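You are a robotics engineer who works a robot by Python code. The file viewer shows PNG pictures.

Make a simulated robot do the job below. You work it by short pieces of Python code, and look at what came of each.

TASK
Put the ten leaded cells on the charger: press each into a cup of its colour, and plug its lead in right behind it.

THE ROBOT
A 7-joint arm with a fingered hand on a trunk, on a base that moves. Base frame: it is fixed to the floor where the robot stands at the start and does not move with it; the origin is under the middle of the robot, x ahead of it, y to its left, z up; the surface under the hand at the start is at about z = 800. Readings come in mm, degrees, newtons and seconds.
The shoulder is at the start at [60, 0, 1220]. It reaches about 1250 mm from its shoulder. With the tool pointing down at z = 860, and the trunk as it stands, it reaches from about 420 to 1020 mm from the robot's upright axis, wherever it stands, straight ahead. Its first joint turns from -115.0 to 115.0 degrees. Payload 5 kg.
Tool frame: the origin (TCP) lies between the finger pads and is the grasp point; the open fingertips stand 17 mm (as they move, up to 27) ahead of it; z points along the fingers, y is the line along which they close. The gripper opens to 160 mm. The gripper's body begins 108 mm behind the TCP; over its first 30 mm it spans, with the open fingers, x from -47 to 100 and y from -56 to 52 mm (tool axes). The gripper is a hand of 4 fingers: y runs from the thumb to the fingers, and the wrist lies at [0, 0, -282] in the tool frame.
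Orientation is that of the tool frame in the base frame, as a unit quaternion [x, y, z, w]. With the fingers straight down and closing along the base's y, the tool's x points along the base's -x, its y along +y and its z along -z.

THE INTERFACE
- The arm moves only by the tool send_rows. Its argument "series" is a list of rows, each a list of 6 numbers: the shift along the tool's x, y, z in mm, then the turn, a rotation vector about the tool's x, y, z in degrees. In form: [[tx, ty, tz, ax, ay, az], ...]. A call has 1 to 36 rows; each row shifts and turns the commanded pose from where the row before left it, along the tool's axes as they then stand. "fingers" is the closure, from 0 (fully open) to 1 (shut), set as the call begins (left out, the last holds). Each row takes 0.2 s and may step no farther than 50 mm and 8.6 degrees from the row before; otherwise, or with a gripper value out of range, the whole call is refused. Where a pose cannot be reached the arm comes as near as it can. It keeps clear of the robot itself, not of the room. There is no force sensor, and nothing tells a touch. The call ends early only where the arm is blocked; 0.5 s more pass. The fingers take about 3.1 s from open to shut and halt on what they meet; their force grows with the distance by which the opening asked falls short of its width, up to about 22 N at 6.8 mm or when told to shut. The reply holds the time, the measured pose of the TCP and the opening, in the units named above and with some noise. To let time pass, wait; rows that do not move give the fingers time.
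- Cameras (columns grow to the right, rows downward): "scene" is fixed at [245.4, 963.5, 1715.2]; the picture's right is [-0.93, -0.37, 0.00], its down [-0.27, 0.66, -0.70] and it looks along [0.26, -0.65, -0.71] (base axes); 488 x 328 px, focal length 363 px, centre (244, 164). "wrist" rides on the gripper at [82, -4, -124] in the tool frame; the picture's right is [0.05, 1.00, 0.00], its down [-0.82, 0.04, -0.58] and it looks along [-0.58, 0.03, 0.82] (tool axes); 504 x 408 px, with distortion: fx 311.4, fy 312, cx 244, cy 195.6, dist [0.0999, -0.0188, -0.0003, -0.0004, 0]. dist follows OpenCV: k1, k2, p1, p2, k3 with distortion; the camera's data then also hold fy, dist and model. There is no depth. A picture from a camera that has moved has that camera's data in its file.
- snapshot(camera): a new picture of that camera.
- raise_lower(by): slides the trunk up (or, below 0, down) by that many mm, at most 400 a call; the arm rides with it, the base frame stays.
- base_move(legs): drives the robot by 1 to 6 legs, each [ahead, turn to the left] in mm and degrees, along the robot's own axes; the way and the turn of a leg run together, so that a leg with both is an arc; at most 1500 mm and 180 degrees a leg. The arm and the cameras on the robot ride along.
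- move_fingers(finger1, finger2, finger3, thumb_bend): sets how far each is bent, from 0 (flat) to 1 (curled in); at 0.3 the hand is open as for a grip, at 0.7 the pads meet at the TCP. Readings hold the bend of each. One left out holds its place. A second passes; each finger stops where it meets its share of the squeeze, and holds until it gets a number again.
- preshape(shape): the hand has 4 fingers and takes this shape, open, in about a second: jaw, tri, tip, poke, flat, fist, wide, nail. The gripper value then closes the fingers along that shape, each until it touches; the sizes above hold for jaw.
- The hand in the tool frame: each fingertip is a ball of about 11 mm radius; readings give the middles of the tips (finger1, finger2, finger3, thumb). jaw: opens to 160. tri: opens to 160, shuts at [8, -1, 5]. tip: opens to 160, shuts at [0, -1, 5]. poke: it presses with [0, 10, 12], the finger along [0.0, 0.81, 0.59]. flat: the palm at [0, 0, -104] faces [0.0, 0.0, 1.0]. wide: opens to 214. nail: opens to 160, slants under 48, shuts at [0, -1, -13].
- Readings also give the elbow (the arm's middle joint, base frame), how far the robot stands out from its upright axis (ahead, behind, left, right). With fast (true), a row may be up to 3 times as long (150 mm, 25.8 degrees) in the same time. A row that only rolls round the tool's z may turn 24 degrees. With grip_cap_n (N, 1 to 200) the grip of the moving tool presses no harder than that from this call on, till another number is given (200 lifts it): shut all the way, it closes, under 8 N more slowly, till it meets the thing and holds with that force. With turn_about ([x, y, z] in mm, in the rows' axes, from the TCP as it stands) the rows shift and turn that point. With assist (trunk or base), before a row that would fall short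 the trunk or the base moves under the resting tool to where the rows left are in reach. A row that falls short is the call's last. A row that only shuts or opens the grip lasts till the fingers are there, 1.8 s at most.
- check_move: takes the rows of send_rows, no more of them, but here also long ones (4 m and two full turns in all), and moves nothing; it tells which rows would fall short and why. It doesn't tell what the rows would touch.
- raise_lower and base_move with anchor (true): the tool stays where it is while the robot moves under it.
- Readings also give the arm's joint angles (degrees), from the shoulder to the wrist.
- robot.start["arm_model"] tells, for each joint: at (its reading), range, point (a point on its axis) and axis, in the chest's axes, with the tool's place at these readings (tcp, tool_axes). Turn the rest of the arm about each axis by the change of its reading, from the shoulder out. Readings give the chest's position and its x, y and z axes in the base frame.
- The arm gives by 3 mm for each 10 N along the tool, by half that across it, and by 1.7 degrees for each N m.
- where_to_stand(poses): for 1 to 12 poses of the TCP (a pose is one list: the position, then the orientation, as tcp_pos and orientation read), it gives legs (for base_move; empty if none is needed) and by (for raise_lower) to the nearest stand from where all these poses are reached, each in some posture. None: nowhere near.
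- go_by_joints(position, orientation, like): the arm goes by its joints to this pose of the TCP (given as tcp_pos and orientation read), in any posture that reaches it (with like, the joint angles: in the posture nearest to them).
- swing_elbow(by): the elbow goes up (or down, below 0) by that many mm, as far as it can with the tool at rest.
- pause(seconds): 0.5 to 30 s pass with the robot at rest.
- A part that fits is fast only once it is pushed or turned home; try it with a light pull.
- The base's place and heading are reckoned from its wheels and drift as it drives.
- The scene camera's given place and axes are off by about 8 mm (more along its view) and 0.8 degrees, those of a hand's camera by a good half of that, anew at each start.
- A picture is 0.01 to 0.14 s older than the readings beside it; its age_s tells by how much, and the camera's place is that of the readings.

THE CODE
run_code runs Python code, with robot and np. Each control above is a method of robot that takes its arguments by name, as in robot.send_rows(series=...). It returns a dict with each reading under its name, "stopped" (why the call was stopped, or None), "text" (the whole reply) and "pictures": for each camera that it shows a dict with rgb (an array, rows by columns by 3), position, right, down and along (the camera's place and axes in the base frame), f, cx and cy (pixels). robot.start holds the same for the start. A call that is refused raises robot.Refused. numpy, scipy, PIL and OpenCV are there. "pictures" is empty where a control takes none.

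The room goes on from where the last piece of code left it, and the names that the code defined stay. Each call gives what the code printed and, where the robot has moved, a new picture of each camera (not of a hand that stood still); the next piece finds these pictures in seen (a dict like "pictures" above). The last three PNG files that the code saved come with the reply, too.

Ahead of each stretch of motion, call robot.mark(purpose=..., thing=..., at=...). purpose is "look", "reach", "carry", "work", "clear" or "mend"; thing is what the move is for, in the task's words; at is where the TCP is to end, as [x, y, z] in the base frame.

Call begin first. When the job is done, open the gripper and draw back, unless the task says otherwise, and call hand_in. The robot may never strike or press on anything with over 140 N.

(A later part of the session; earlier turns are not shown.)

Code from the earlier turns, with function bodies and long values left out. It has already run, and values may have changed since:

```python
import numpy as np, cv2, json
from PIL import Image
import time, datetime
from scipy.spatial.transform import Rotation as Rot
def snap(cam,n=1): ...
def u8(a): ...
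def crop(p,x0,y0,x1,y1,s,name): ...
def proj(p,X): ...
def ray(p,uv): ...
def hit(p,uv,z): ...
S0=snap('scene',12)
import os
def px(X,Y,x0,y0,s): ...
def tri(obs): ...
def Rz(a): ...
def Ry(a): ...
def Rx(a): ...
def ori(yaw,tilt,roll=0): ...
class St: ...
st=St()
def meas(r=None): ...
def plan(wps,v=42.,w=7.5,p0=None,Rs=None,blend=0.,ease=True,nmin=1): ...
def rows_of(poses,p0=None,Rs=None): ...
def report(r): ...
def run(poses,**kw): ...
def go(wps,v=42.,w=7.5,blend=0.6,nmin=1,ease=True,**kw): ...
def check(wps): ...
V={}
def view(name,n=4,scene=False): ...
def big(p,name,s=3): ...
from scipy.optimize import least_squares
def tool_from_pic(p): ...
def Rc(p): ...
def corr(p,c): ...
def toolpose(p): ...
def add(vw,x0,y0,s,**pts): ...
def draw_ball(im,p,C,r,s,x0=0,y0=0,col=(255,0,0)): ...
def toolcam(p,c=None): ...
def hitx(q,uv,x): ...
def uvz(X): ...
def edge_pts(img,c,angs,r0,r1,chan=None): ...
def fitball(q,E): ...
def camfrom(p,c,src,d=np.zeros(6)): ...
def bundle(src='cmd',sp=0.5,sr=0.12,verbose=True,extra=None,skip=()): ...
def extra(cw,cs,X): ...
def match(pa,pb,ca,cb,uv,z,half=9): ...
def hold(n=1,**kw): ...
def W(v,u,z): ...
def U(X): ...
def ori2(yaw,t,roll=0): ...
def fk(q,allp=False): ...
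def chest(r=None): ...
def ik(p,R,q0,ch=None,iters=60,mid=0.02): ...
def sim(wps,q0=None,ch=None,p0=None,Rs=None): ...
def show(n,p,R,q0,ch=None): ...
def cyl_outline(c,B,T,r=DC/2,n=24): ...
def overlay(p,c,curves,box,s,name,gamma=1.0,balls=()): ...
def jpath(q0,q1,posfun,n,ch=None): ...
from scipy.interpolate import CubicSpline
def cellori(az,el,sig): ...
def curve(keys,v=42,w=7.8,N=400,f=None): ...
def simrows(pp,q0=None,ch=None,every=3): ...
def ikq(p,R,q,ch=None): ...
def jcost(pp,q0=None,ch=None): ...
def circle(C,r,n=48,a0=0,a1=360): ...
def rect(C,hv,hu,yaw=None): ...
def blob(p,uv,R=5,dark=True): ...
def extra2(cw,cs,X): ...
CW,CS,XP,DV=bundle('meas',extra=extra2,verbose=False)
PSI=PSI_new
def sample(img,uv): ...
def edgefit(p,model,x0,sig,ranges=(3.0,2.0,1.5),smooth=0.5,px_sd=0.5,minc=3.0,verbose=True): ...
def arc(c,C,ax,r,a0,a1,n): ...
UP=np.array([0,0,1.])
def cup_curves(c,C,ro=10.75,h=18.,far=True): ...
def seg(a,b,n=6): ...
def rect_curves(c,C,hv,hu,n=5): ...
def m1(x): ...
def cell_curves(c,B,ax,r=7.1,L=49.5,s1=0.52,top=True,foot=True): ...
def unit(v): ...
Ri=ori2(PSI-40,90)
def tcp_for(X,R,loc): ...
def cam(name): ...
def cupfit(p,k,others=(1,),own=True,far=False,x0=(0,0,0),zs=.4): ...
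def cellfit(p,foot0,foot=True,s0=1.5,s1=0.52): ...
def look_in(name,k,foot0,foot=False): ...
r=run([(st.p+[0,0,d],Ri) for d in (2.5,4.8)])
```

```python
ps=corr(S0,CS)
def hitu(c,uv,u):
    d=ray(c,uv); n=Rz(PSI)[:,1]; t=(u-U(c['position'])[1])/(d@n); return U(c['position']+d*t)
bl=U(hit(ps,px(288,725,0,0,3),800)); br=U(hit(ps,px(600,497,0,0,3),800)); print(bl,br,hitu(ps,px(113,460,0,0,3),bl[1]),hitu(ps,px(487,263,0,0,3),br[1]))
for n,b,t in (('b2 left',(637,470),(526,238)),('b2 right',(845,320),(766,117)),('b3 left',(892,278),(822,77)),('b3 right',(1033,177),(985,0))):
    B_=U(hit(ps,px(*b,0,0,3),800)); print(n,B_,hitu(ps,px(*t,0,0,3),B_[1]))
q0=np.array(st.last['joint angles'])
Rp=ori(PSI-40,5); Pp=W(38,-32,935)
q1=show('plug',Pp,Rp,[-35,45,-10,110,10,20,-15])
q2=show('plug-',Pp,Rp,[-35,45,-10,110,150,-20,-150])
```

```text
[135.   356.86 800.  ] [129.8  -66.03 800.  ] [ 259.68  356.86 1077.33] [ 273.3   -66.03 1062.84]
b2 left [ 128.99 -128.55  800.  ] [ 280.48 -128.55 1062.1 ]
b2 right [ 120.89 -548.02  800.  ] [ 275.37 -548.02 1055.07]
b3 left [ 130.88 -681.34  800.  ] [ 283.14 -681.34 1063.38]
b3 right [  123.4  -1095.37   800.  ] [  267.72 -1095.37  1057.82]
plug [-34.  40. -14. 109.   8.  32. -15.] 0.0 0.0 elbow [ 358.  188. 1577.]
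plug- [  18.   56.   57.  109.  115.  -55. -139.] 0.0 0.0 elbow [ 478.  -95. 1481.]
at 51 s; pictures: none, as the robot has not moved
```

```python
def spline_pos(keys,ts):
    from scipy.interpolate import PchipInterpolator
    f=PchipInterpolator(ts,np.array(keys,float)); return lambda x,p=None: f(x)
def jmove(q0,q1,Rend,keys,ts,v=42,w=8.2,N=300,hold0=0.0):
    """orientation from a joint-space blend (after share hold0), position along a spline; evenly paced rows"""
    f=spline_pos(keys,ts); cp,cR=chest(); xs=np.linspace(0,1,N)
    Ra=cR@fk(q0)[1]; Rb=cR@fk(q1)[1]; ea=Rot.from_matrix(Ra.T@st.R).as_rotvec(); eb=Rot.from_matrix(Rb.T@Rend).as_rotvec()
    def pose(x):
        y=np.clip((x-hold0)/(1-hold0),0,1); return f(x),cR@fk(q0+(q1-q0)*y)[1]@Rot.from_rotvec(ea*(1-y)+eb*y).as_matrix()
    PQ=[pose(x) for x in xs]
    dd=np.array([max(np.linalg.norm(a[0]-b[0])/v,np.degrees(Rot.from_matrix(a[1].T@b[1]).magnitude())/w,0.5/N) for a,b in zip(PQ,PQ[1:])])
    T=np.r_[0,np.cumsum(dd)]; n=int(np.ceil(T[-1]+1.2)); wt=np.ones(n); wt[0]=wt[-1]=.4; ss=np.cumsum(wt)/wt.sum()*T[-1]
    return [pose(np.interp(s,T,xs)) for s in ss]
robot.mark(purpose='clear',thing='blue cell in cup 10',at=list(map(float,st.p-st.R[:,2]*15+[0,0,25])))
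r=run([(st.p+[0,0,-1],Ri)],fingers=0.85); print(r['fingertips'],r['width'])
a=st.p-st.R[:,2]*10+[0,0,14]; b=st.p-st.R[:,2]*22+[0,0,50]
pp=jmove(q0,q1,Rp,[st.p,a,b,W(0,-5,950),Pp],[0,0.06,0.2,0.55,1],hold0=0.08)
cst,E,Q=jcost(pp); print(len(pp),round(cst),E,np.round(Q[::4]),np.round(Q[-1])); print(robot.check_move(series=rows_of(pp))['text'])
def handpts(p,R):
    loc=np.array([[30,124,-14],[-30,124,-14],[0,22,-12],[0,-24,-14],[0,-72,-57],[95,0,-120],[-40,45,-110],[-40,-50,-110],[0,0,-282.]]); return p+loc@R.T
for a,b in pp[::2]:
    H=np.array([U(x) for x in handpts(a,b)]); print(np.round(U(a)),'low',H[:,2].min().round(),'sign gap',((131+(H[:,2]-800)*0.5)-H[:,0]).min().round())
```

```text
t 51.5 stop None tcp [631.2 263.9 874.4] err [0.67 0.   1.  ] rot err [0.25 0.28 0.16] w 6.0 J [-70.5, 80.0, -27.0, 89.7, 129.4, -75.4, 65.2]
[[30.2, 95.7, 4.1], [0.2, 13.3, -10.9], [-30.0, 96.0, 4.6], [0.1, -18.6, -14.0]] 6.0
25 2470 0.0031523816480384147 [[-70.  80. -27.  90. 129. -75.  65.]
 [-73.  66. -25. 106. 115. -62.  59.]
 [-73.  54. -26. 123.  87. -44.  55.]
 [-65.  43. -27. 132.  50. -30.  52.]
 [-50.  36. -22. 131.  18. -16.  41.]
 [-30.  33.  -6. 123.  -5.   6.  27.]
 [-19.  38.   5. 110. -15.  30.   7.]] [-18.  39.   6. 109. -16.  33.   5.]
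every row is in reach
fingertips at the last pose, as now bent (base frame): [[721.0, 301.0, 929.0], [665.0, 233.0, 947.0], [752.0, 251.0, 935.0], [639.0, 217.0, 950.0]]
[ -4.   3. 886.] low 846.0 sign gap 174.0
[-13.  10. 915.] low 881.0 sign gap 200.0
[-13.  10. 929.] low 903.0 sign gap 213.0
[-11.   8. 938.] low 923.0 sign gap 220.0
[ -8.   4. 944.] low 936.0 sign gap 225.0
[ -4.  -1. 949.] low 944.0 sign gap 200.0
[  1.  -6. 950.] low 946.0 sign gap 173.0
[  5. -10. 950.] low 948.0 sign gap 147.0
[ 11. -14. 949.] low 950.0 sign gap 122.0
[ 17. -19. 947.] low 951.0 sign gap 101.0
[ 24. -23. 944.] low 952.0 sign gap 85.0
[ 32. -28. 940.] low 951.0 sign gap 73.0
[ 38. -32. 935.] low 946.0 sign gap 67.0
at 52 s; pictures: scene, wrist
```

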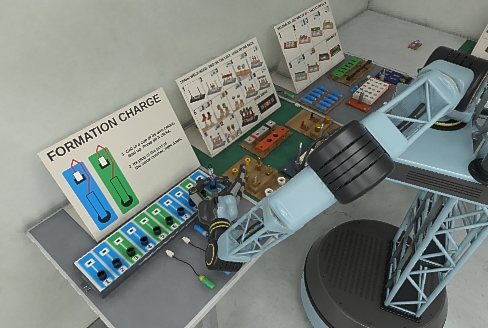

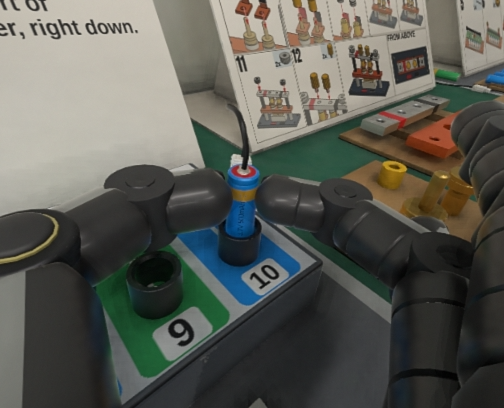

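```python
r=hold(3,fingers=0.85); print(r['fingertips'],r['width'],r['bend'])
p=view('w23',n=3); crop(p,150,80,350,300,5,'a.png')
```

```text
t 52.9 stop None tcp [630.5 263.3 873.9] err [-0.03 -0.6   0.5 ] rot err [0.14 0.25 0.05] w 23.9 J [-70.4, 79.9, -27.0, 89.7, 129.3, -75.4, 65.1]
[[30.3, 121.7, -12.1], [0.4, 22.9, -10.6], [-30.8, 125.1, -14.7], [-0.6, -24.6, -13.7]] 23.9 [0.03, 0.69, 0.01, 0.55]
at 53 s; pictures: scene, wrist, a.png
```

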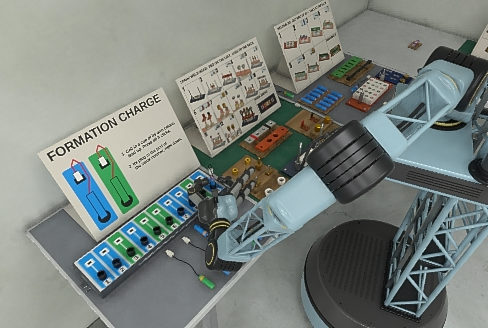

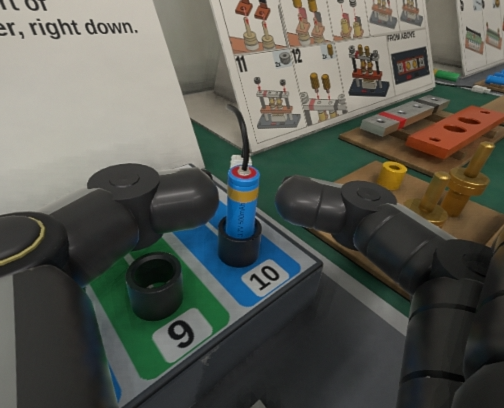

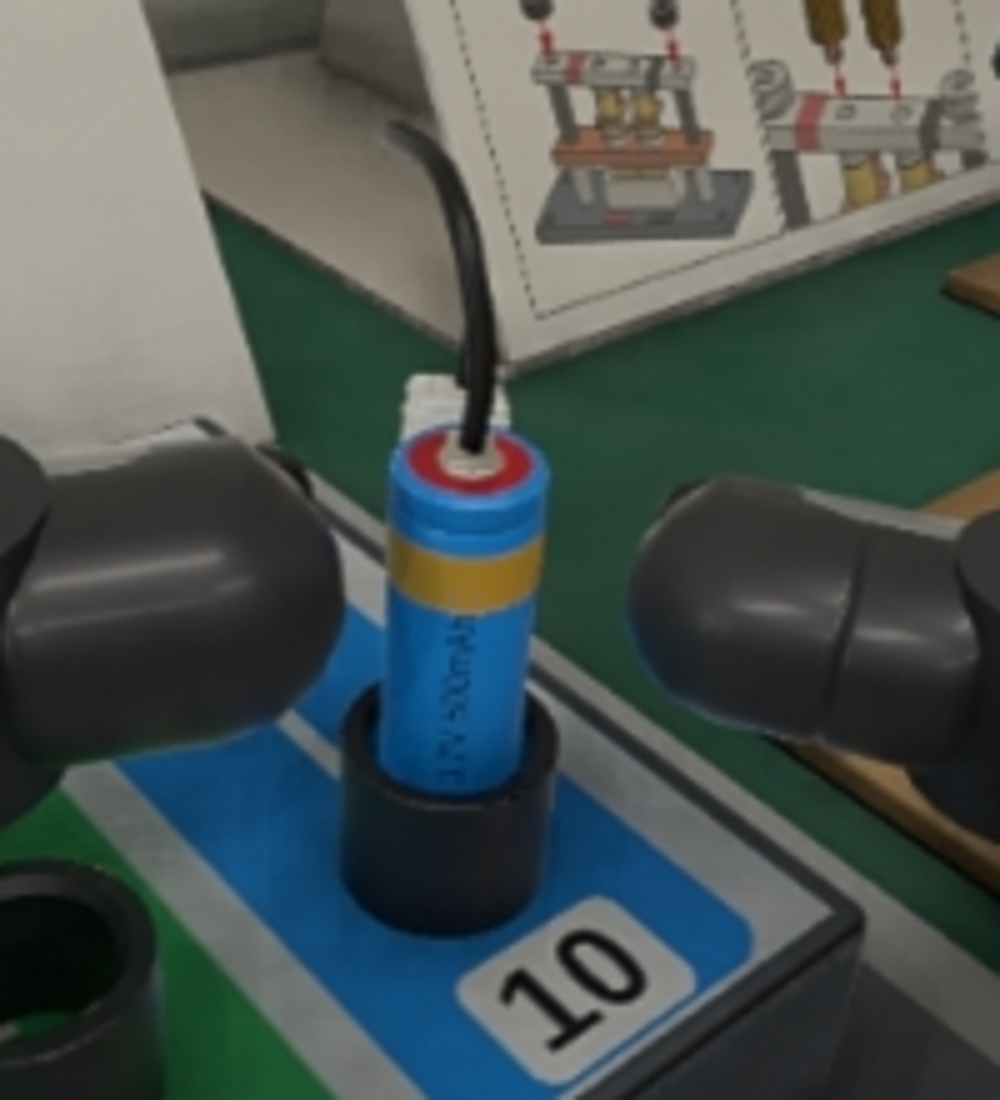

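```python
robot.mark(purpose='reach',thing='plug of the cell in cup 10',at=list(map(float,W(42,-35,855))))
r=run(pp); print(r['fingertips'])
time.sleep(0.5)
p=view('w24',n=5,scene=True); big(p,'a.png'); crop(p['scene'],170,140,240,210,14,'b.png')
```

```text
t 58.4 stop None tcp [654.7 226.2 936.2] err [-0.13  0.43  1.2 ] rot err [0.15 0.07 0.01] w 23.9 J [-17.5, 39.0, 6.9, 108.5, -17.0, 33.1, 5.3]
[[30.0, 122.1, -13.8], [0.4, 22.9, -10.6], [-30.8, 125.1, -14.7], [-0.6, -24.6, -13.7]]
at 58 s; pictures: scene, wrist, a.png, b.png
```

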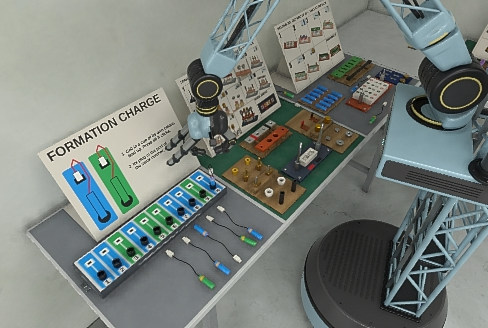

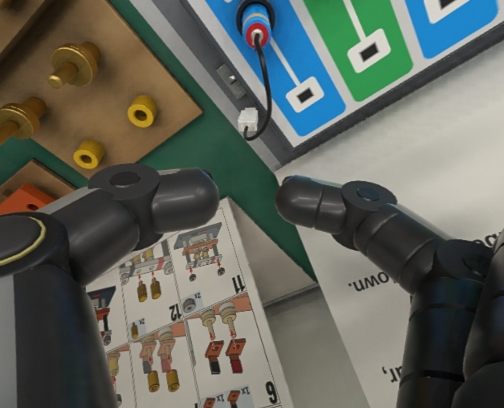

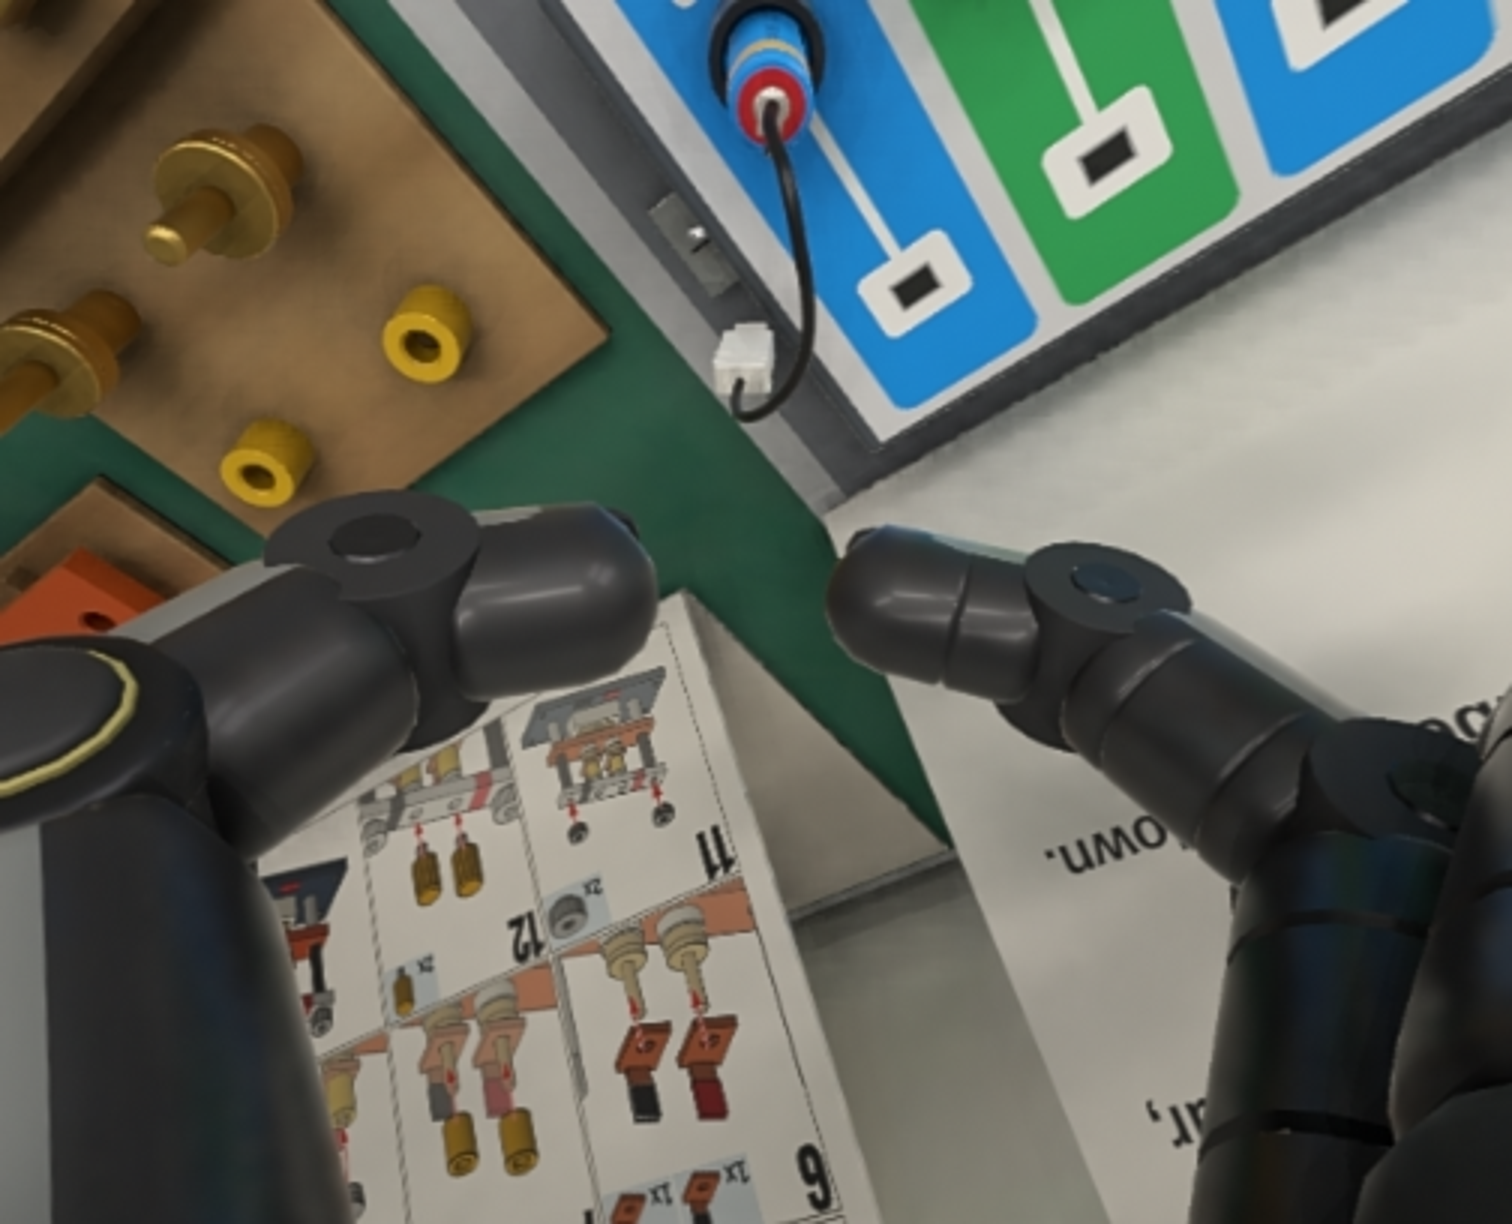

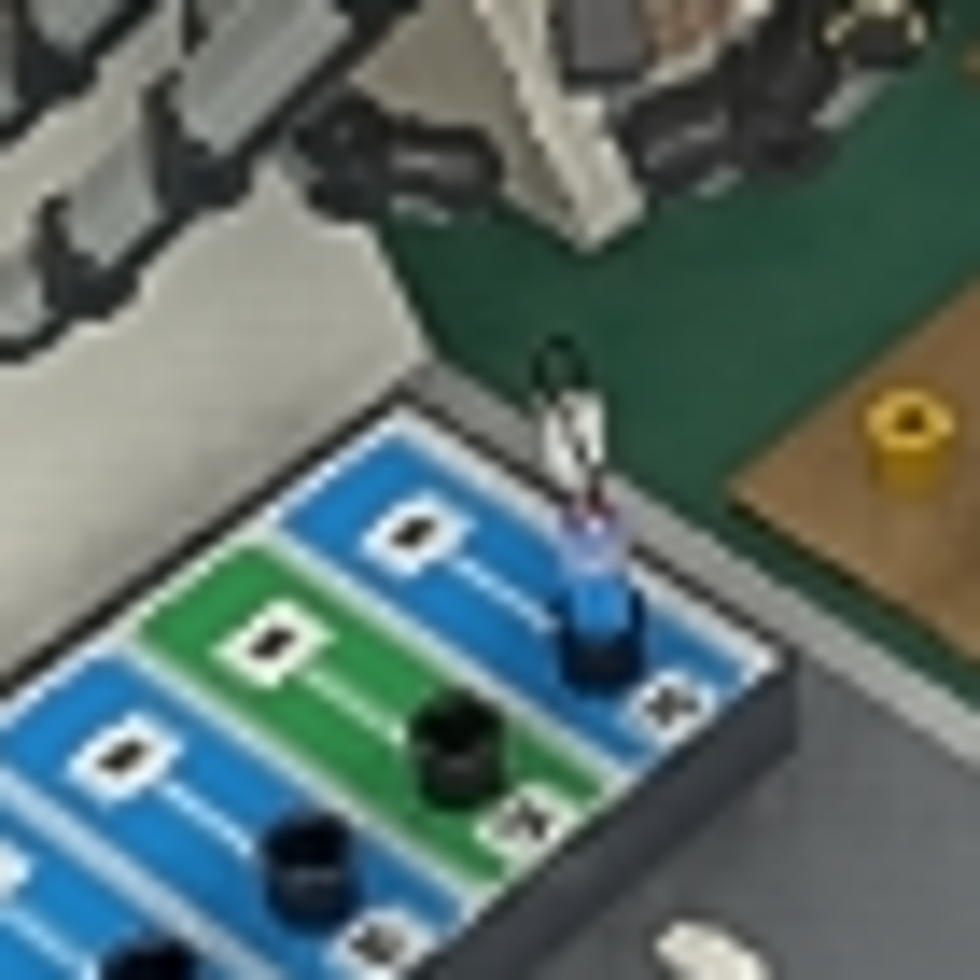

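```python
PD=np.array([13.,9.5,18.5,8.8,5.8,8.])  # body w,t,l ; nose w,t,l
def boxes(C,R,D):
    return [(C+R[:,2]*D[2]/2,np.array([D[1]/2,D[0]/2,D[2]/2])),(C+R[:,2]*(D[2]+D[5]/2),np.array([D[4]/2,D[3]/2,D[5]/2]))]
def occluded(cp,P,bx,R,eps=0.15):
    o=np.zeros(len(P),bool)
    for c_,h in bx:
        a=(cp-c_)@R; d=(P-c_)@R-a; d=np.where(np.abs(d)<1e-9,1e-9,d); t0=(-(h-eps)-a)/d; t1=((h-eps)-a)/d
        tn=np.minimum(t0,t1).max(1); tf=np.maximum(t0,t1).min(1); o|=(tn<tf)&(tn<1)
    return o
def plug_edges(C,R,D=None,n=7):
    """R columns: thin, wide, along (toward the nose); C = middle of the back face"""
    D=PD if D is None else D; out=[]
    for bi,(c_,h) in enumerate(boxes(C,R,D)):
        for ax in range(3):
            i,j=[k for k in range(3) if k!=ax]
            for si in (-1,1):
                for sj in (-1,1):
                    if bi==1 and ax!=2 and (sj<0): continue
                    m=c_+R[:,i]*h[i]*si+R[:,j]*h[j]*sj
                    out.append((seg(m-R[:,ax]*h[ax],m+R[:,ax]*h[ax],n if bi==0 else 4),R[:,i]*si,R[:,j]*sj))
    return out
def plug_masks(c,C,R,D=None,sil=False,occ=None):
    D=PD if D is None else D; bx=boxes(C,R,D); M=[]
    for X,n1,n2 in plug_edges(C,R,D):
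        v=unit(c['position']-X.mean(0)); f1,f2=v@n1,v@n2
        m=~occluded(c['position'],X,bx,R)
        if f1>0 and f2>0 and (sil or min(f1,f2)<0.2): m[:]=False
        if occ is not None: m&=~occ(X)
        M.append(m)
    return M
def plug_curves(c,C,R,M,D=None): return [(c,X,m,None) for (X,_,_),m in zip(plug_edges(C,R,D),M)]
def vis(cur): return [X[m] if m is not None else X for _,X,m,_ in cur if m is None or m.sum()>1]
def lying(v,u,yaw,D):
    R=Rz(PSI+yaw)@np.array([[0,0,1],[0,1,0],[-1,0,0.]]); return W(v,u,800+D[1]/2),R
ims=[]
for nm,uv,yaw0,box in (('w2',px(308,131,190,300,7),0,(215,305,255,362)),('w2',px(790,146,190,300,7),0,(283,305,323,362)),('w2',px(372,625,440,85,12),180,(452,90,500,147)),('w7',px(942,1035,0,0,3),0,(293,330,333,387))):
    p=V[nm]; c=cam(p); C0=U(hit(c,uv,805)); C,R=lying(C0[0],C0[1],yaw0,PD); M=plug_masks(c,C,R)
    f=lambda x: plug_curves(c,*lying(x[0],x[1],x[2],x[3:]),M,x[3:])
    x=edgefit(p,f,[C0[0],C0[1],yaw0,*PD],[2,2,5,1,1,1,1,1,1],ranges=(2,1.5,1.2),smooth=0.3)
    overlay(p,c,vis(f(x)),box,9,'t.png'); ims.append(np.array(Image.open('t.png')))
Image.fromarray(np.hstack(ims)).save('a.png')
overlay(V['w24'],cam('w24'),[],(220,85,290,150),14,'b.png')
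```

```text
fit [-73.22 -17.81   0.24  12.19   7.31  18.67   7.88   5.77   8.12] sd [0.18 0.09 0.44 0.14 0.38 0.88 0.37 0.98 0.88] rms 0.23 n 59 / 80
fit [-73.18  32.54   0.35  11.82   7.12  16.66   6.94   5.59   7.97] sd [0.2  0.24 0.82 0.28 0.41 0.25 0.41 1.   0.81] rms 0.26 n 46 / 62
fit [-208.79  131.2   180.64   11.98    9.98   16.53    8.72    6.02    9.56] sd [0.11 0.39 0.79 0.18 0.43 0.2  0.57 0.75 0.37] rms 0.36 n 55 / 70
fit [-72.54  32.42   1.02  11.74   8.37  17.43   7.62   5.12   7.63] sd [0.62 0.21 0.56 0.15 0.41 0.42 0.28 0.78 0.67] rms 0.32 n 63 / 77
at 58 s; pictures: t.png, a.png, b.png
```

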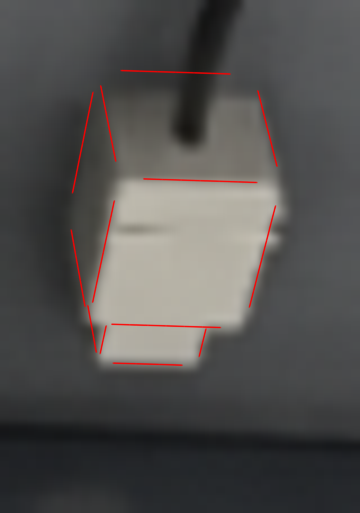

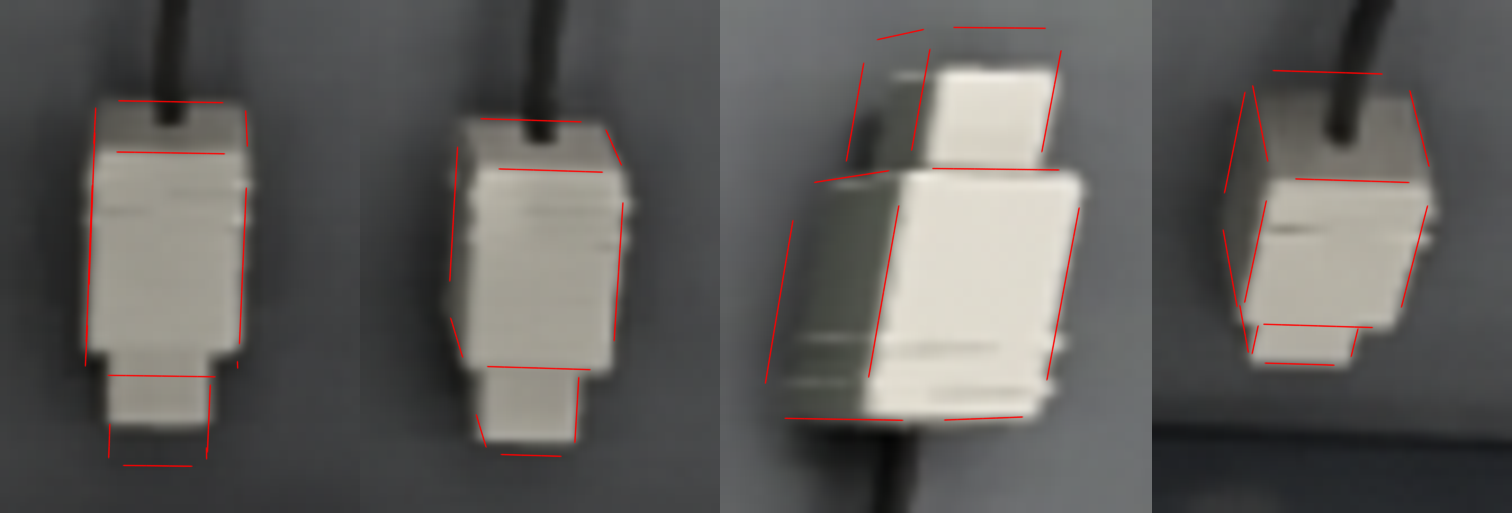

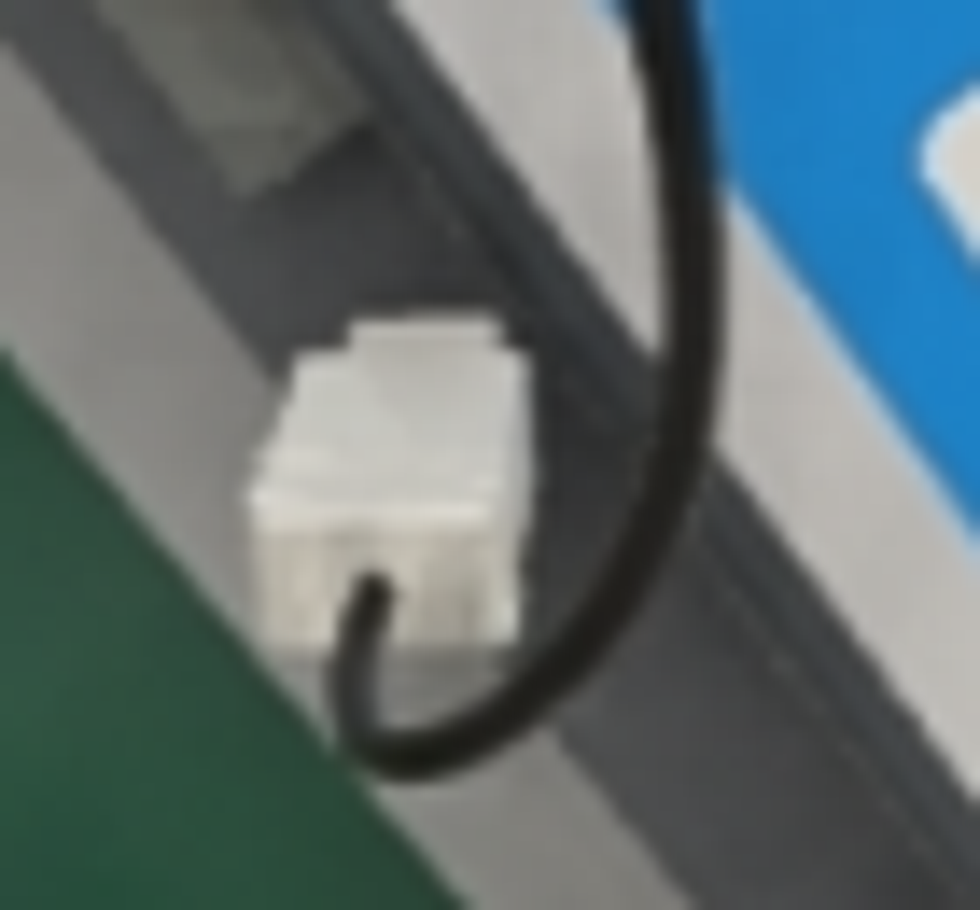

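```python
PD=np.array([12.,7.8,17,8,5,6.2]); ims=[]
for nm,uv,yaw0,box in (('w2',px(308,131,190,300,7),0,(215,305,255,362)),('w2',px(790,146,190,300,7),0,(283,305,323,362)),('w2',px(372,625,440,85,12),180,(452,90,500,147)),('w7',px(942,1035,0,0,3),0,(293,330,333,387))):
    p=V[nm]; c=cam(p); C0=U(hit(c,uv,804)); C,R=lying(C0[0],C0[1],yaw0,PD); M=plug_masks(c,C,R)
    f=lambda x: plug_curves(c,*lying(x[0],x[1],x[2],x[3:]),M,x[3:])
    x=edgefit(p,f,[C0[0],C0[1],yaw0,*PD],[2,2,5,1,1,1,1,1,1],ranges=(2,1.5,1.2),smooth=0.3)
    overlay(p,c,vis(f(x)),box,9,'t.png'); ims.append(np.array(Image.open('t.png')))
Image.fromarray(np.hstack(ims)).save('a.png')
def plugR(yaw,lean,side):
    """yaw of the thin axis from +v; lean: top toward +thin; side: top toward +wide (left)"""
    return Rz(PSI+yaw)@Ry(lean)@Rx(-side)@np.diag([-1.,1,-1])
def corner(C,R,t,w,a,nose=False):
    return C+R@np.array([t*PD[4 if nose else 1]/2,w*PD[3 if nose else 0]/2,a])
c23,c24=cam('w23'),cam('w24')
ob=[(c24,(0,0,0),px(376,583,220,85,14)),(c24,(1,-1,0),px(255,520,220,85,14)),(c24,(1,1,0),px(492,522,220,85,14)),(c24,(-1,-1,0),px(262,650,220,85,14)),(c24,(-1,1,0),px(512,645,220,85,14)),(c24,(1,-1,17),px(298,355,220,85,14)),(c24,(1,1,17),px(527,352,220,85,14)),(c24,(1,-1,23.2,True),px(352,320,220,85,14)),(c24,(1,1,23.2,True),px(500,317,220,85,14)),(c23,(0,0,0),px(463,384,150,80,5))]
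s=least_squares(lambda x: np.concatenate([proj(c_,corner(W(*x[:3]),plugR(*x[3:]),*k))-uv for c_,k,uv in ob]),[50,-40,855,-40,15,0]); print(s.x,np.abs(s.fun).max())
C,R=W(*s.x[:3]),plugR(*s.x[3:]); print('nose tip',U(C+R[:,2]*23.2))
ims=[]
for nm,box in (('w24',(220,85,290,150)),('w23',(210,135,280,200))):
    c=cam(nm); overlay(V[nm],c,vis(plug_curves(c,C,R,plug_masks(c,C,R))),box,11,'t.png'); ims.append(np.array(Image.open('t.png')))
Image.fromarray(np.hstack(ims)).save('b.png'); os.remove('t.png')
```

```text
fit [-73.19 -17.78   0.03  12.19   7.18  16.65   8.02   5.08   6.84] sd [0.17 0.09 0.37 0.13 0.35 0.26 0.23 0.97 0.44] rms 0.23 n 80 / 81
fit [-72.98  33.26  -1.38  10.92   6.74  16.67   7.39   4.5    7.08] sd [0.17 0.18 0.73 0.25 0.36 0.25 0.31 0.98 0.42] rms 0.38 n 57 / 62
fit [-208.77  131.58  181.06   12.06    9.59   16.45    7.78    7.09    6.75] sd [0.11 0.42 0.74 0.18 0.48 0.19 0.22 0.35 0.17] rms 0.37 n 62 / 71
fit [-70.06  33.18   0.1   11.96   6.87  17.36   7.7    4.97   6.58] sd [0.28 0.13 0.54 0.14 0.22 0.39 0.31 0.66 0.61] rms 0.31 n 64 / 75
[ 47.16 -38.04 857.92 -31.94   0.4   -7.63] 1.0759283964034978
nose tip [ 48.65 -35.34 834.92]
at 58 s; pictures: a.png, b.png
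```

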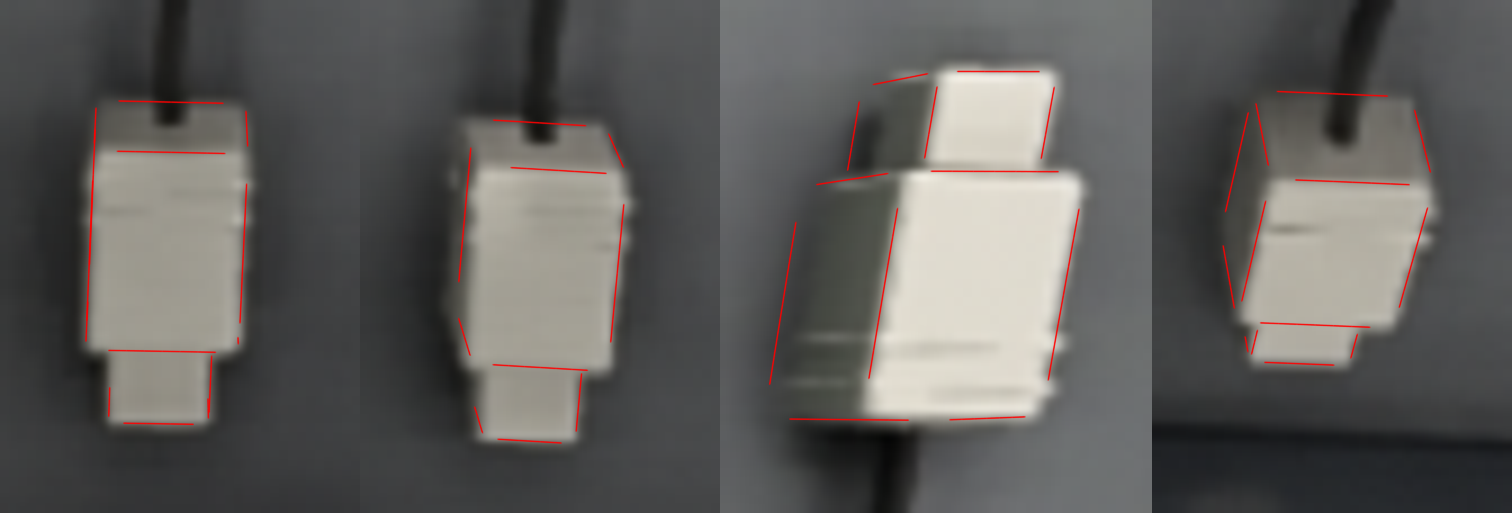

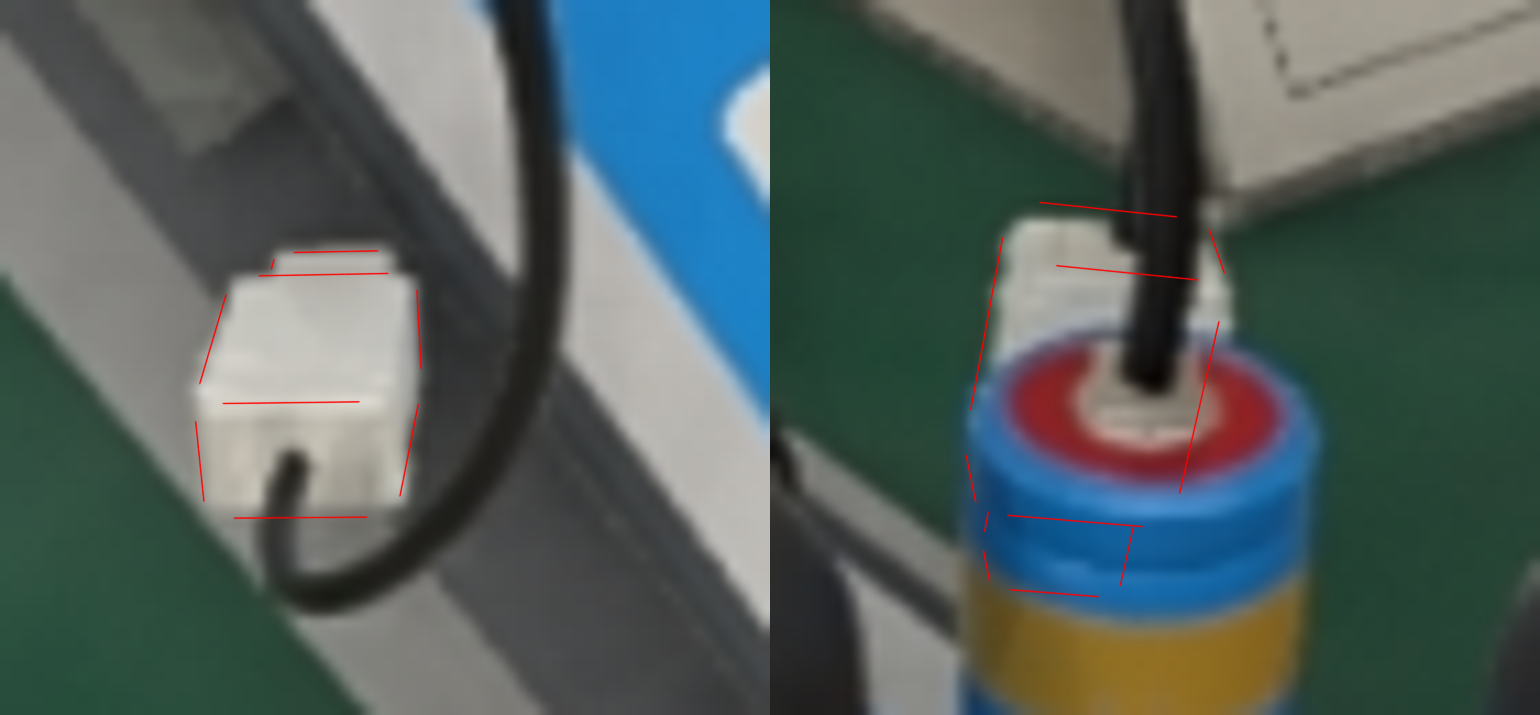

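```python
PD=np.array([12.,7.2,17,8,5,6.7])
from scipy.spatial import cKDTree
def dense(P,n=300):
    P=np.array(P,float); t=np.r_[0,np.cumsum(np.linalg.norm(np.diff(P,axis=0),axis=1))]; return CubicSpline(t,P)(np.linspace(0,t[-1],n))
def leadfit(T,Cp,Rp_,views,L=108.,n=18):
    """3D lead from the cell's top T (going up) to the plug's back Cp; views: [(cam, pixel polyline)]"""
    a=-Rp_[:,2]; s=np.linspace(0,1,n+1)[:,None]; h=75
    P0=(1-s)**3*T+3*(1-s)**2*s*(T+UP*h*.6)+3*(1-s)*s*s*(Cp+a*h)+s**3*Cp
    tr=[(c,cKDTree(dense(P,600)),np.array(P,float)) for c,P in views]
    def res(x):
        P=np.vstack([T,x.reshape(-1,3),Cp]); d=np.diff(P,axis=0); r=[(np.linalg.norm(d,axis=1)-L/n)/0.5]
        e=np.vstack([UP*L/n,d,-a*L/n]); r.append(np.diff(e,axis=0).ravel()/3); r.append(np.diff(e,2,axis=0).ravel()/1.5)
        for c,k,Q in tr: r.append(k.query(proj(c,P[1:-1]))[0]/1.0); r.append(cKDTree(proj(c,dense(P,300))).query(Q)[0]/1.0)
        return np.concatenate(r)
    so=least_squares(res,P0[1:-1].ravel(),loss='soft_l1',max_nfev=60); return np.vstack([T,so.x.reshape(-1,3),Cp])
l24=[px(*a,0,0,3) for a in [(772,105),(774,150),(795,205),(807,290),(806,350),(785,398),(750,417),(736,402),(739,380)]]
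l23=[px(*a,150,80,5) for a in [(474,450),(480,370),(473,290),(450,190),(425,140),(390,124),(420,150),(448,220),(462,310),(463,384)]]
LP=leadfit(W(0,0,884),C,R,[(c24,l24),(c23,l23)]); print(np.round(U(LP),1),np.linalg.norm(np.diff(LP,axis=0),axis=1).sum()); print(np.round((LP-C)@R,1))
```

```text
[[  0.    0.  884. ]
 [  0.1   1.4 889.8]
 [  1.2   1.1 895.5]
 [  3.9   0.6 900.7]
 [  8.2  -0.2 904.5]
 [ 13.5  -2.2 905.9]
 [ 18.9  -4.8 905.1]
 [ 23.9  -7.8 903.6]
 [ 28.8 -11.  901.9]
 [ 33.1 -14.8 900.1]
 [ 36.6 -19.1 897.9]
 [ 39.3 -23.8 895.1]
 [ 41.5 -28.  891.4]
 [ 43.2 -31.5 886.8]
 [ 44.5 -34.3 881.5]
 [ 45.3 -36.6 875.9]
 [ 45.9 -38.1 870. ]
 [ 46.5 -38.5 864. ]
 [ 47.2 -38.  857.9]] 108.10414446162683
[[ 60.3  10.7 -24.5]
 [ 61.   12.7 -30. ]
 [ 60.   13.7 -35.7]
 [ 57.5  15.4 -40.7]
 [ 53.4  17.5 -44.2]
 [ 47.8  18.9 -45.6]
 [ 41.9  19.3 -44.8]
 [ 36.   19.3 -43.3]
 [ 30.2  18.9 -41.7]
 [ 24.5  17.8 -40. ]
 [ 19.2  15.7 -38.1]
 [ 14.5  12.8 -35.7]
 [ 10.4   9.9 -32.4]
 [  7.    7.3 -28.1]
 [  4.4   4.9 -23.1]
 [  2.5   2.6 -17.8]
 [  1.2   0.9 -12.1]
 [  0.4   0.1  -6.1]
 [  0.    0.    0. ]]
at 58 s; pictures: none, as the robot has not moved
```

```python
PG=np.array([0,-2.0,-4.5])   # middle of the plug's back face in the tool frame when gripped
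Rh=plugR(-32,0,-8); tg=C-Rh@PG
r=go([(tg+Rh@np.array([-6,5,-45]),Rh,25),(tg+Rh@np.array([0,0.5,-11]),Rh,14)],blend=0.9,fingers=0.84); print(r['fingertips'])
time.sleep(0.5)
p=view('w25',n=5); c=cam(p)
overlay(p,c,vis(plug_curves(c,C,R,plug_masks(c,C,R))),(170,90,330,250),8,'a.png',0.8)
```

```text
t 59.9 stop None tcp [664.1 217.  865.8] err [ 1.23 -1.19  1.1 ] rot err [ 0.21 -0.15 -0.05] w 23.9 J [-9.1, 44.8, 11.9, 112.0, -18.4, 17.3, -5.6]
[[30.0, 122.1, -13.8], [0.4, 22.9, -10.6], [-30.8, 125.1, -14.7], [-0.6, -24.6, -13.7]]
at 60 s; pictures: scene, wrist, a.png
```

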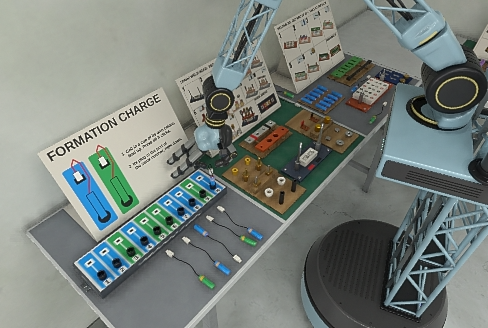

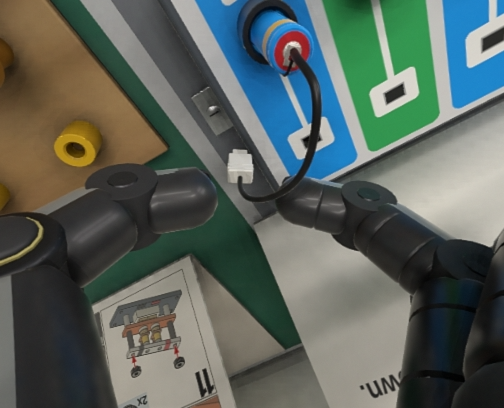

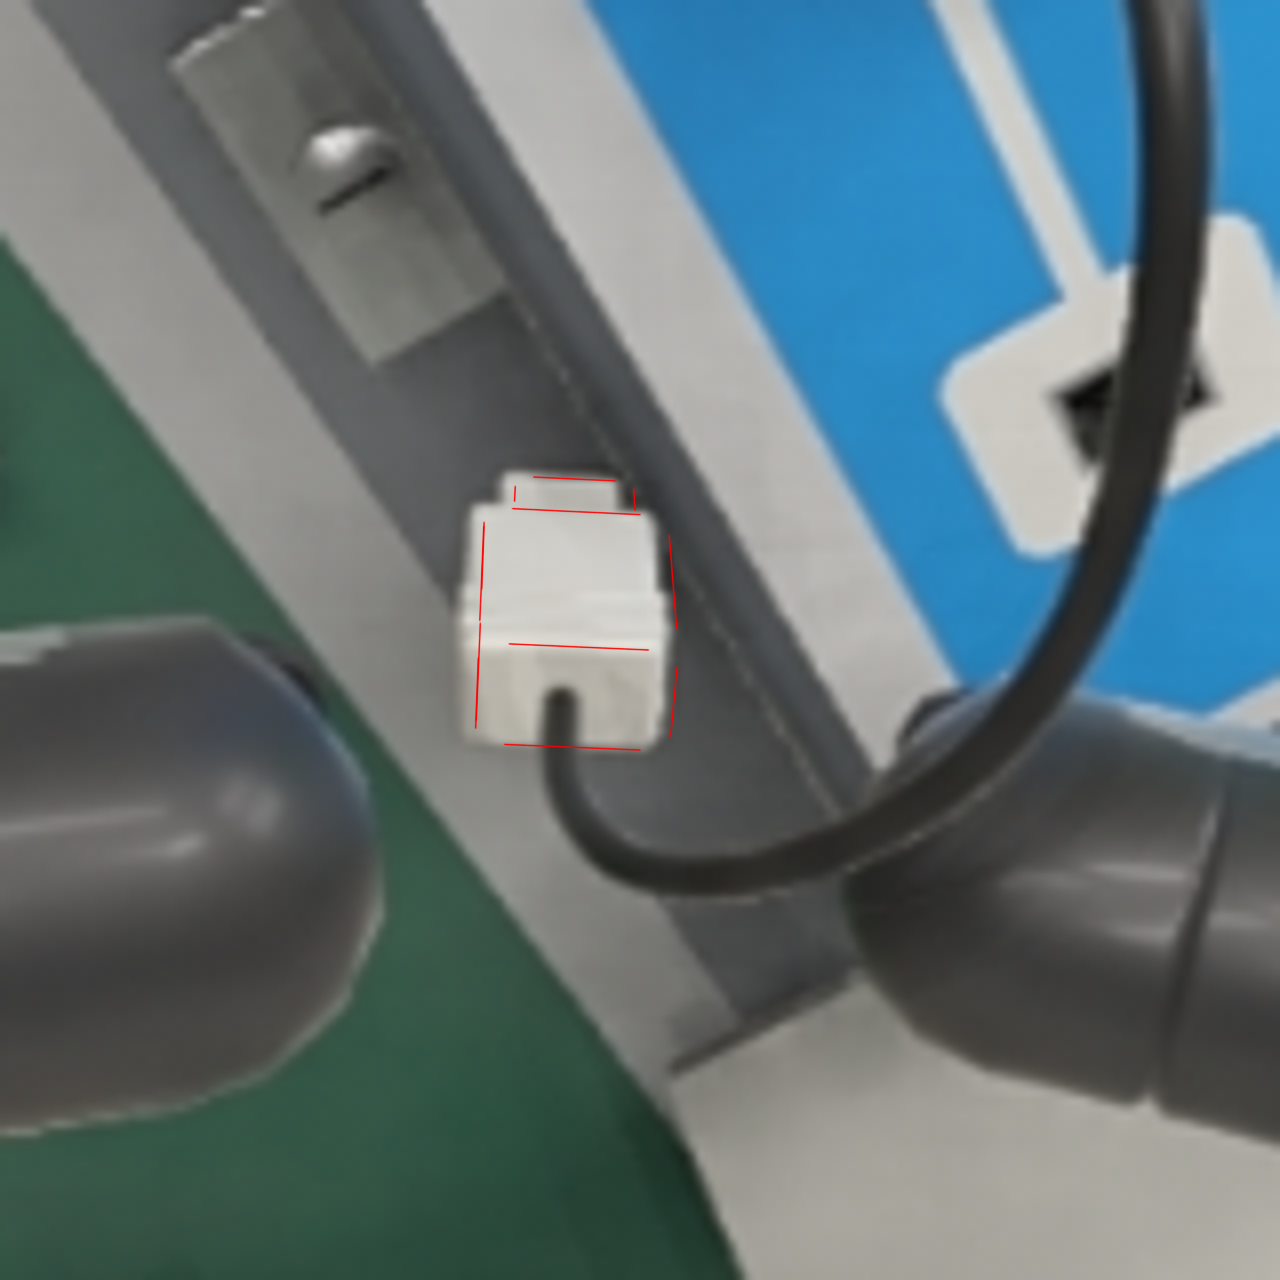

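```python
def plugfit(p,x0,sig=(2,2,1,6,8,6),occ=None,ranges=(3,2,1.3),verbose=True):
    c=cam(p); x=np.array(x0,float)
    for rg in (ranges[:1],ranges[1:]):
        M=plug_masks(c,W(*x[:3]),plugR(*x[3:]),occ=occ); f=lambda y: plug_curves(c,W(*y[:3]),plugR(*y[3:]),M)
        x=edgefit(p,f,x,sig,ranges=rg,smooth=0.3,verbose=verbose and len(rg)>1)
    return x,vis(f(x))
x,cu=plugfit(p,s.x,(2,2,.7,6,6,6)); C,R=W(*x[:3]),plugR(*x[3:])
Rh=plugR(x[3],np.clip(x[4],-3,3),-8); tg=C-Rh@PG
r=go([(tg,Rh,6)])
r=hold(1,fingers=1.0,grip_cap_n=5); print(r['fingertips'],r['bend'])
p=view('w26',n=4); c=cam(p)
overlay(p,c,vis(plug_curves(c,C,R,plug_masks(c,C,R))),(170,100,330,260),8,'a.png',0.8)
```

```text
fit [ 47.33 -38.77 857.16 -33.56   1.48  -6.43] sd [0.55 0.16 0.86 1.06 0.52 0.45] rms 0.28 n 58 / 59
t 61.0 stop None tcp [663.1 218.6 852.9] err [-0.48  0.47 -0.09] rot err [-0.02 -0.39 -0.19] w 23.9 J [-7.9, 46.2, 12.7, 111.5, -17.6, 16.8, -5.6]
t 62.7 stop None tcp [664.1 217.4 854.1] err [ 0.52 -0.73  1.11] rot err [-0.02 -0.39 -0.19] w 0.0 J [-7.9, 46.2, 12.7, 111.5, -17.6, 16.8, -5.6]
[[30.1, 118.3, -9.5], [-0.2, 7.0, -11.8], [-29.9, 122.9, -14.5], [-0.9, -12.1, -12.5]] [0.05, 0.75, 0.03, 0.84]
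at 63 s; pictures: scene, wrist, a.png
```

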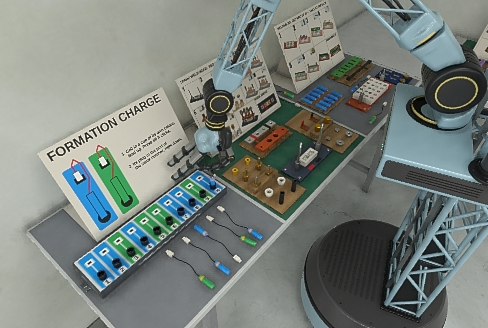

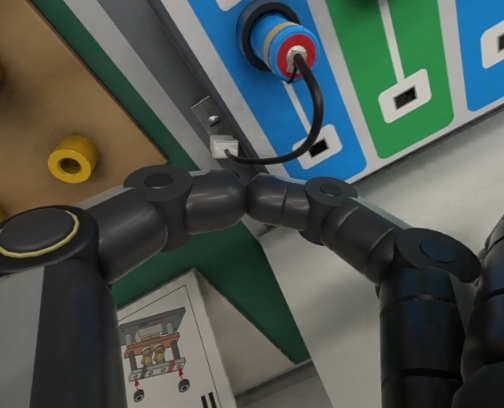

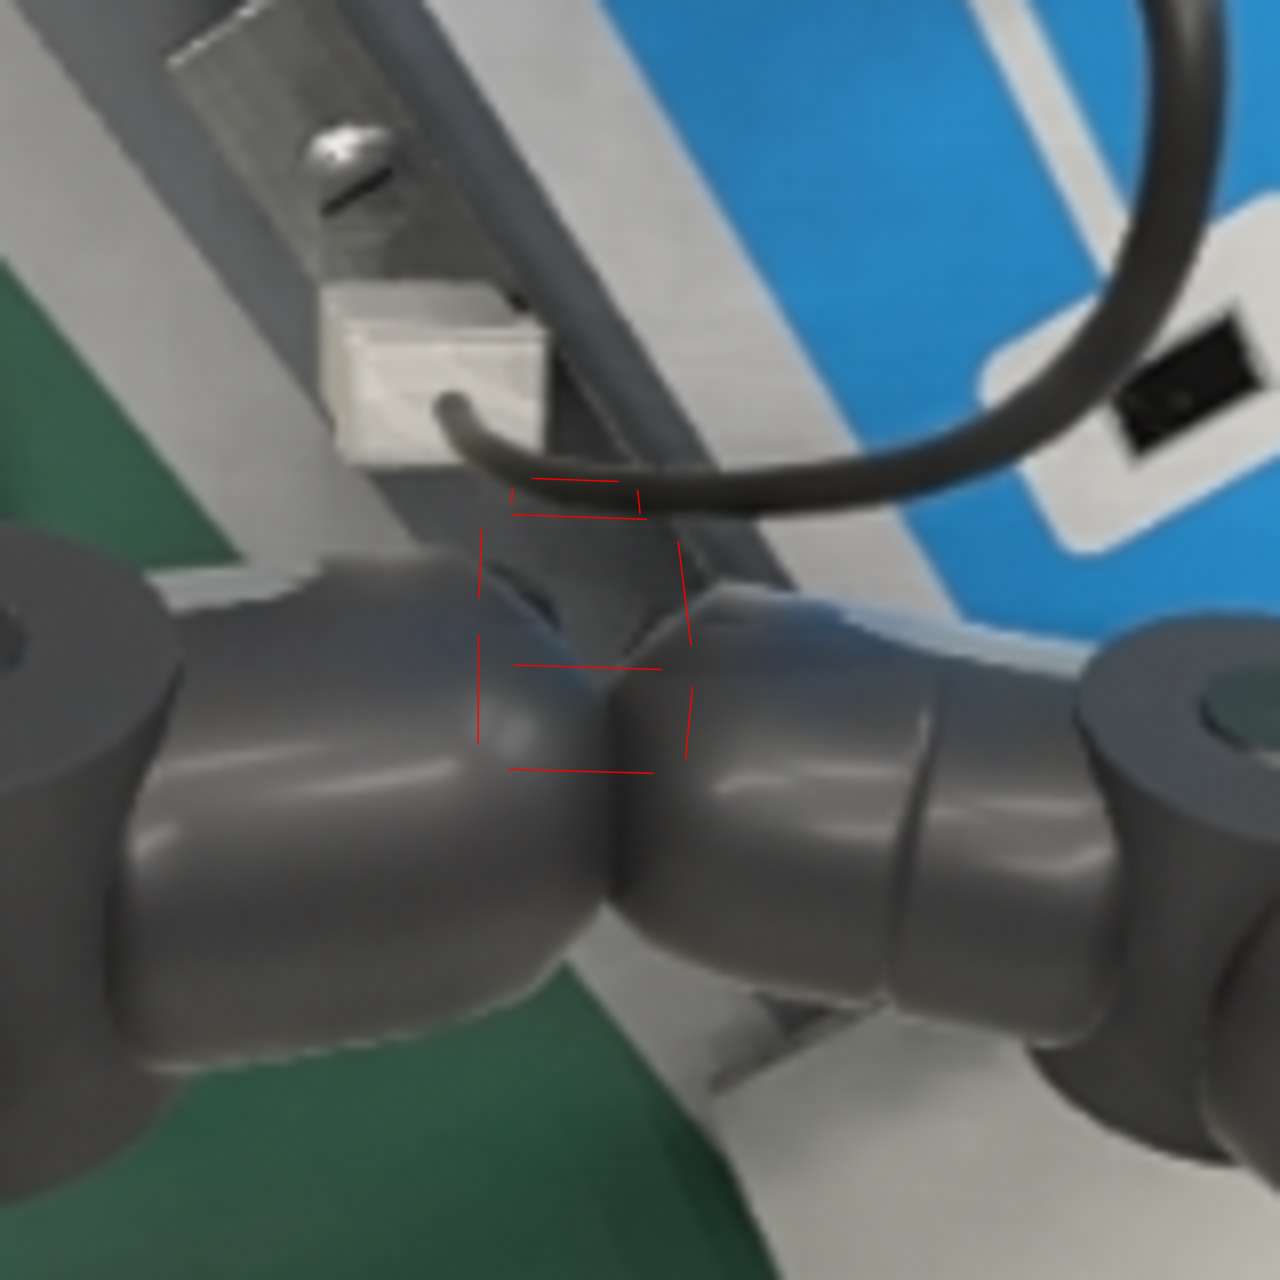

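```python
p=view('w27',n=6,scene=True); c=cam(p)
overlay(p,c,[],(180,100,290,200),11,'a.png',0.8); crop(p['scene'],190,150,240,195,20,'b.png')
for z in (825,830,835,840): print(z,U(hit(c,px(447,402,170,100,8),z)),np.linalg.norm(hit(c,px(352,345,170,100,8),z)-hit(c,px(545,345,170,100,8),z)))
print(U(c['position']))
```

```text
825 [ 40.99 -40.23 825.  ] 12.667758670470526
830 [ 38.66 -39.36 830.  ] 12.246537659004467
835 [ 36.34 -38.49 835.  ] 11.82531664753853
840 [ 34.01 -37.63 840.  ] 11.40409563607258
[-28.91 -14.14 975.37]
at 63 s; pictures: a.png, b.png
```

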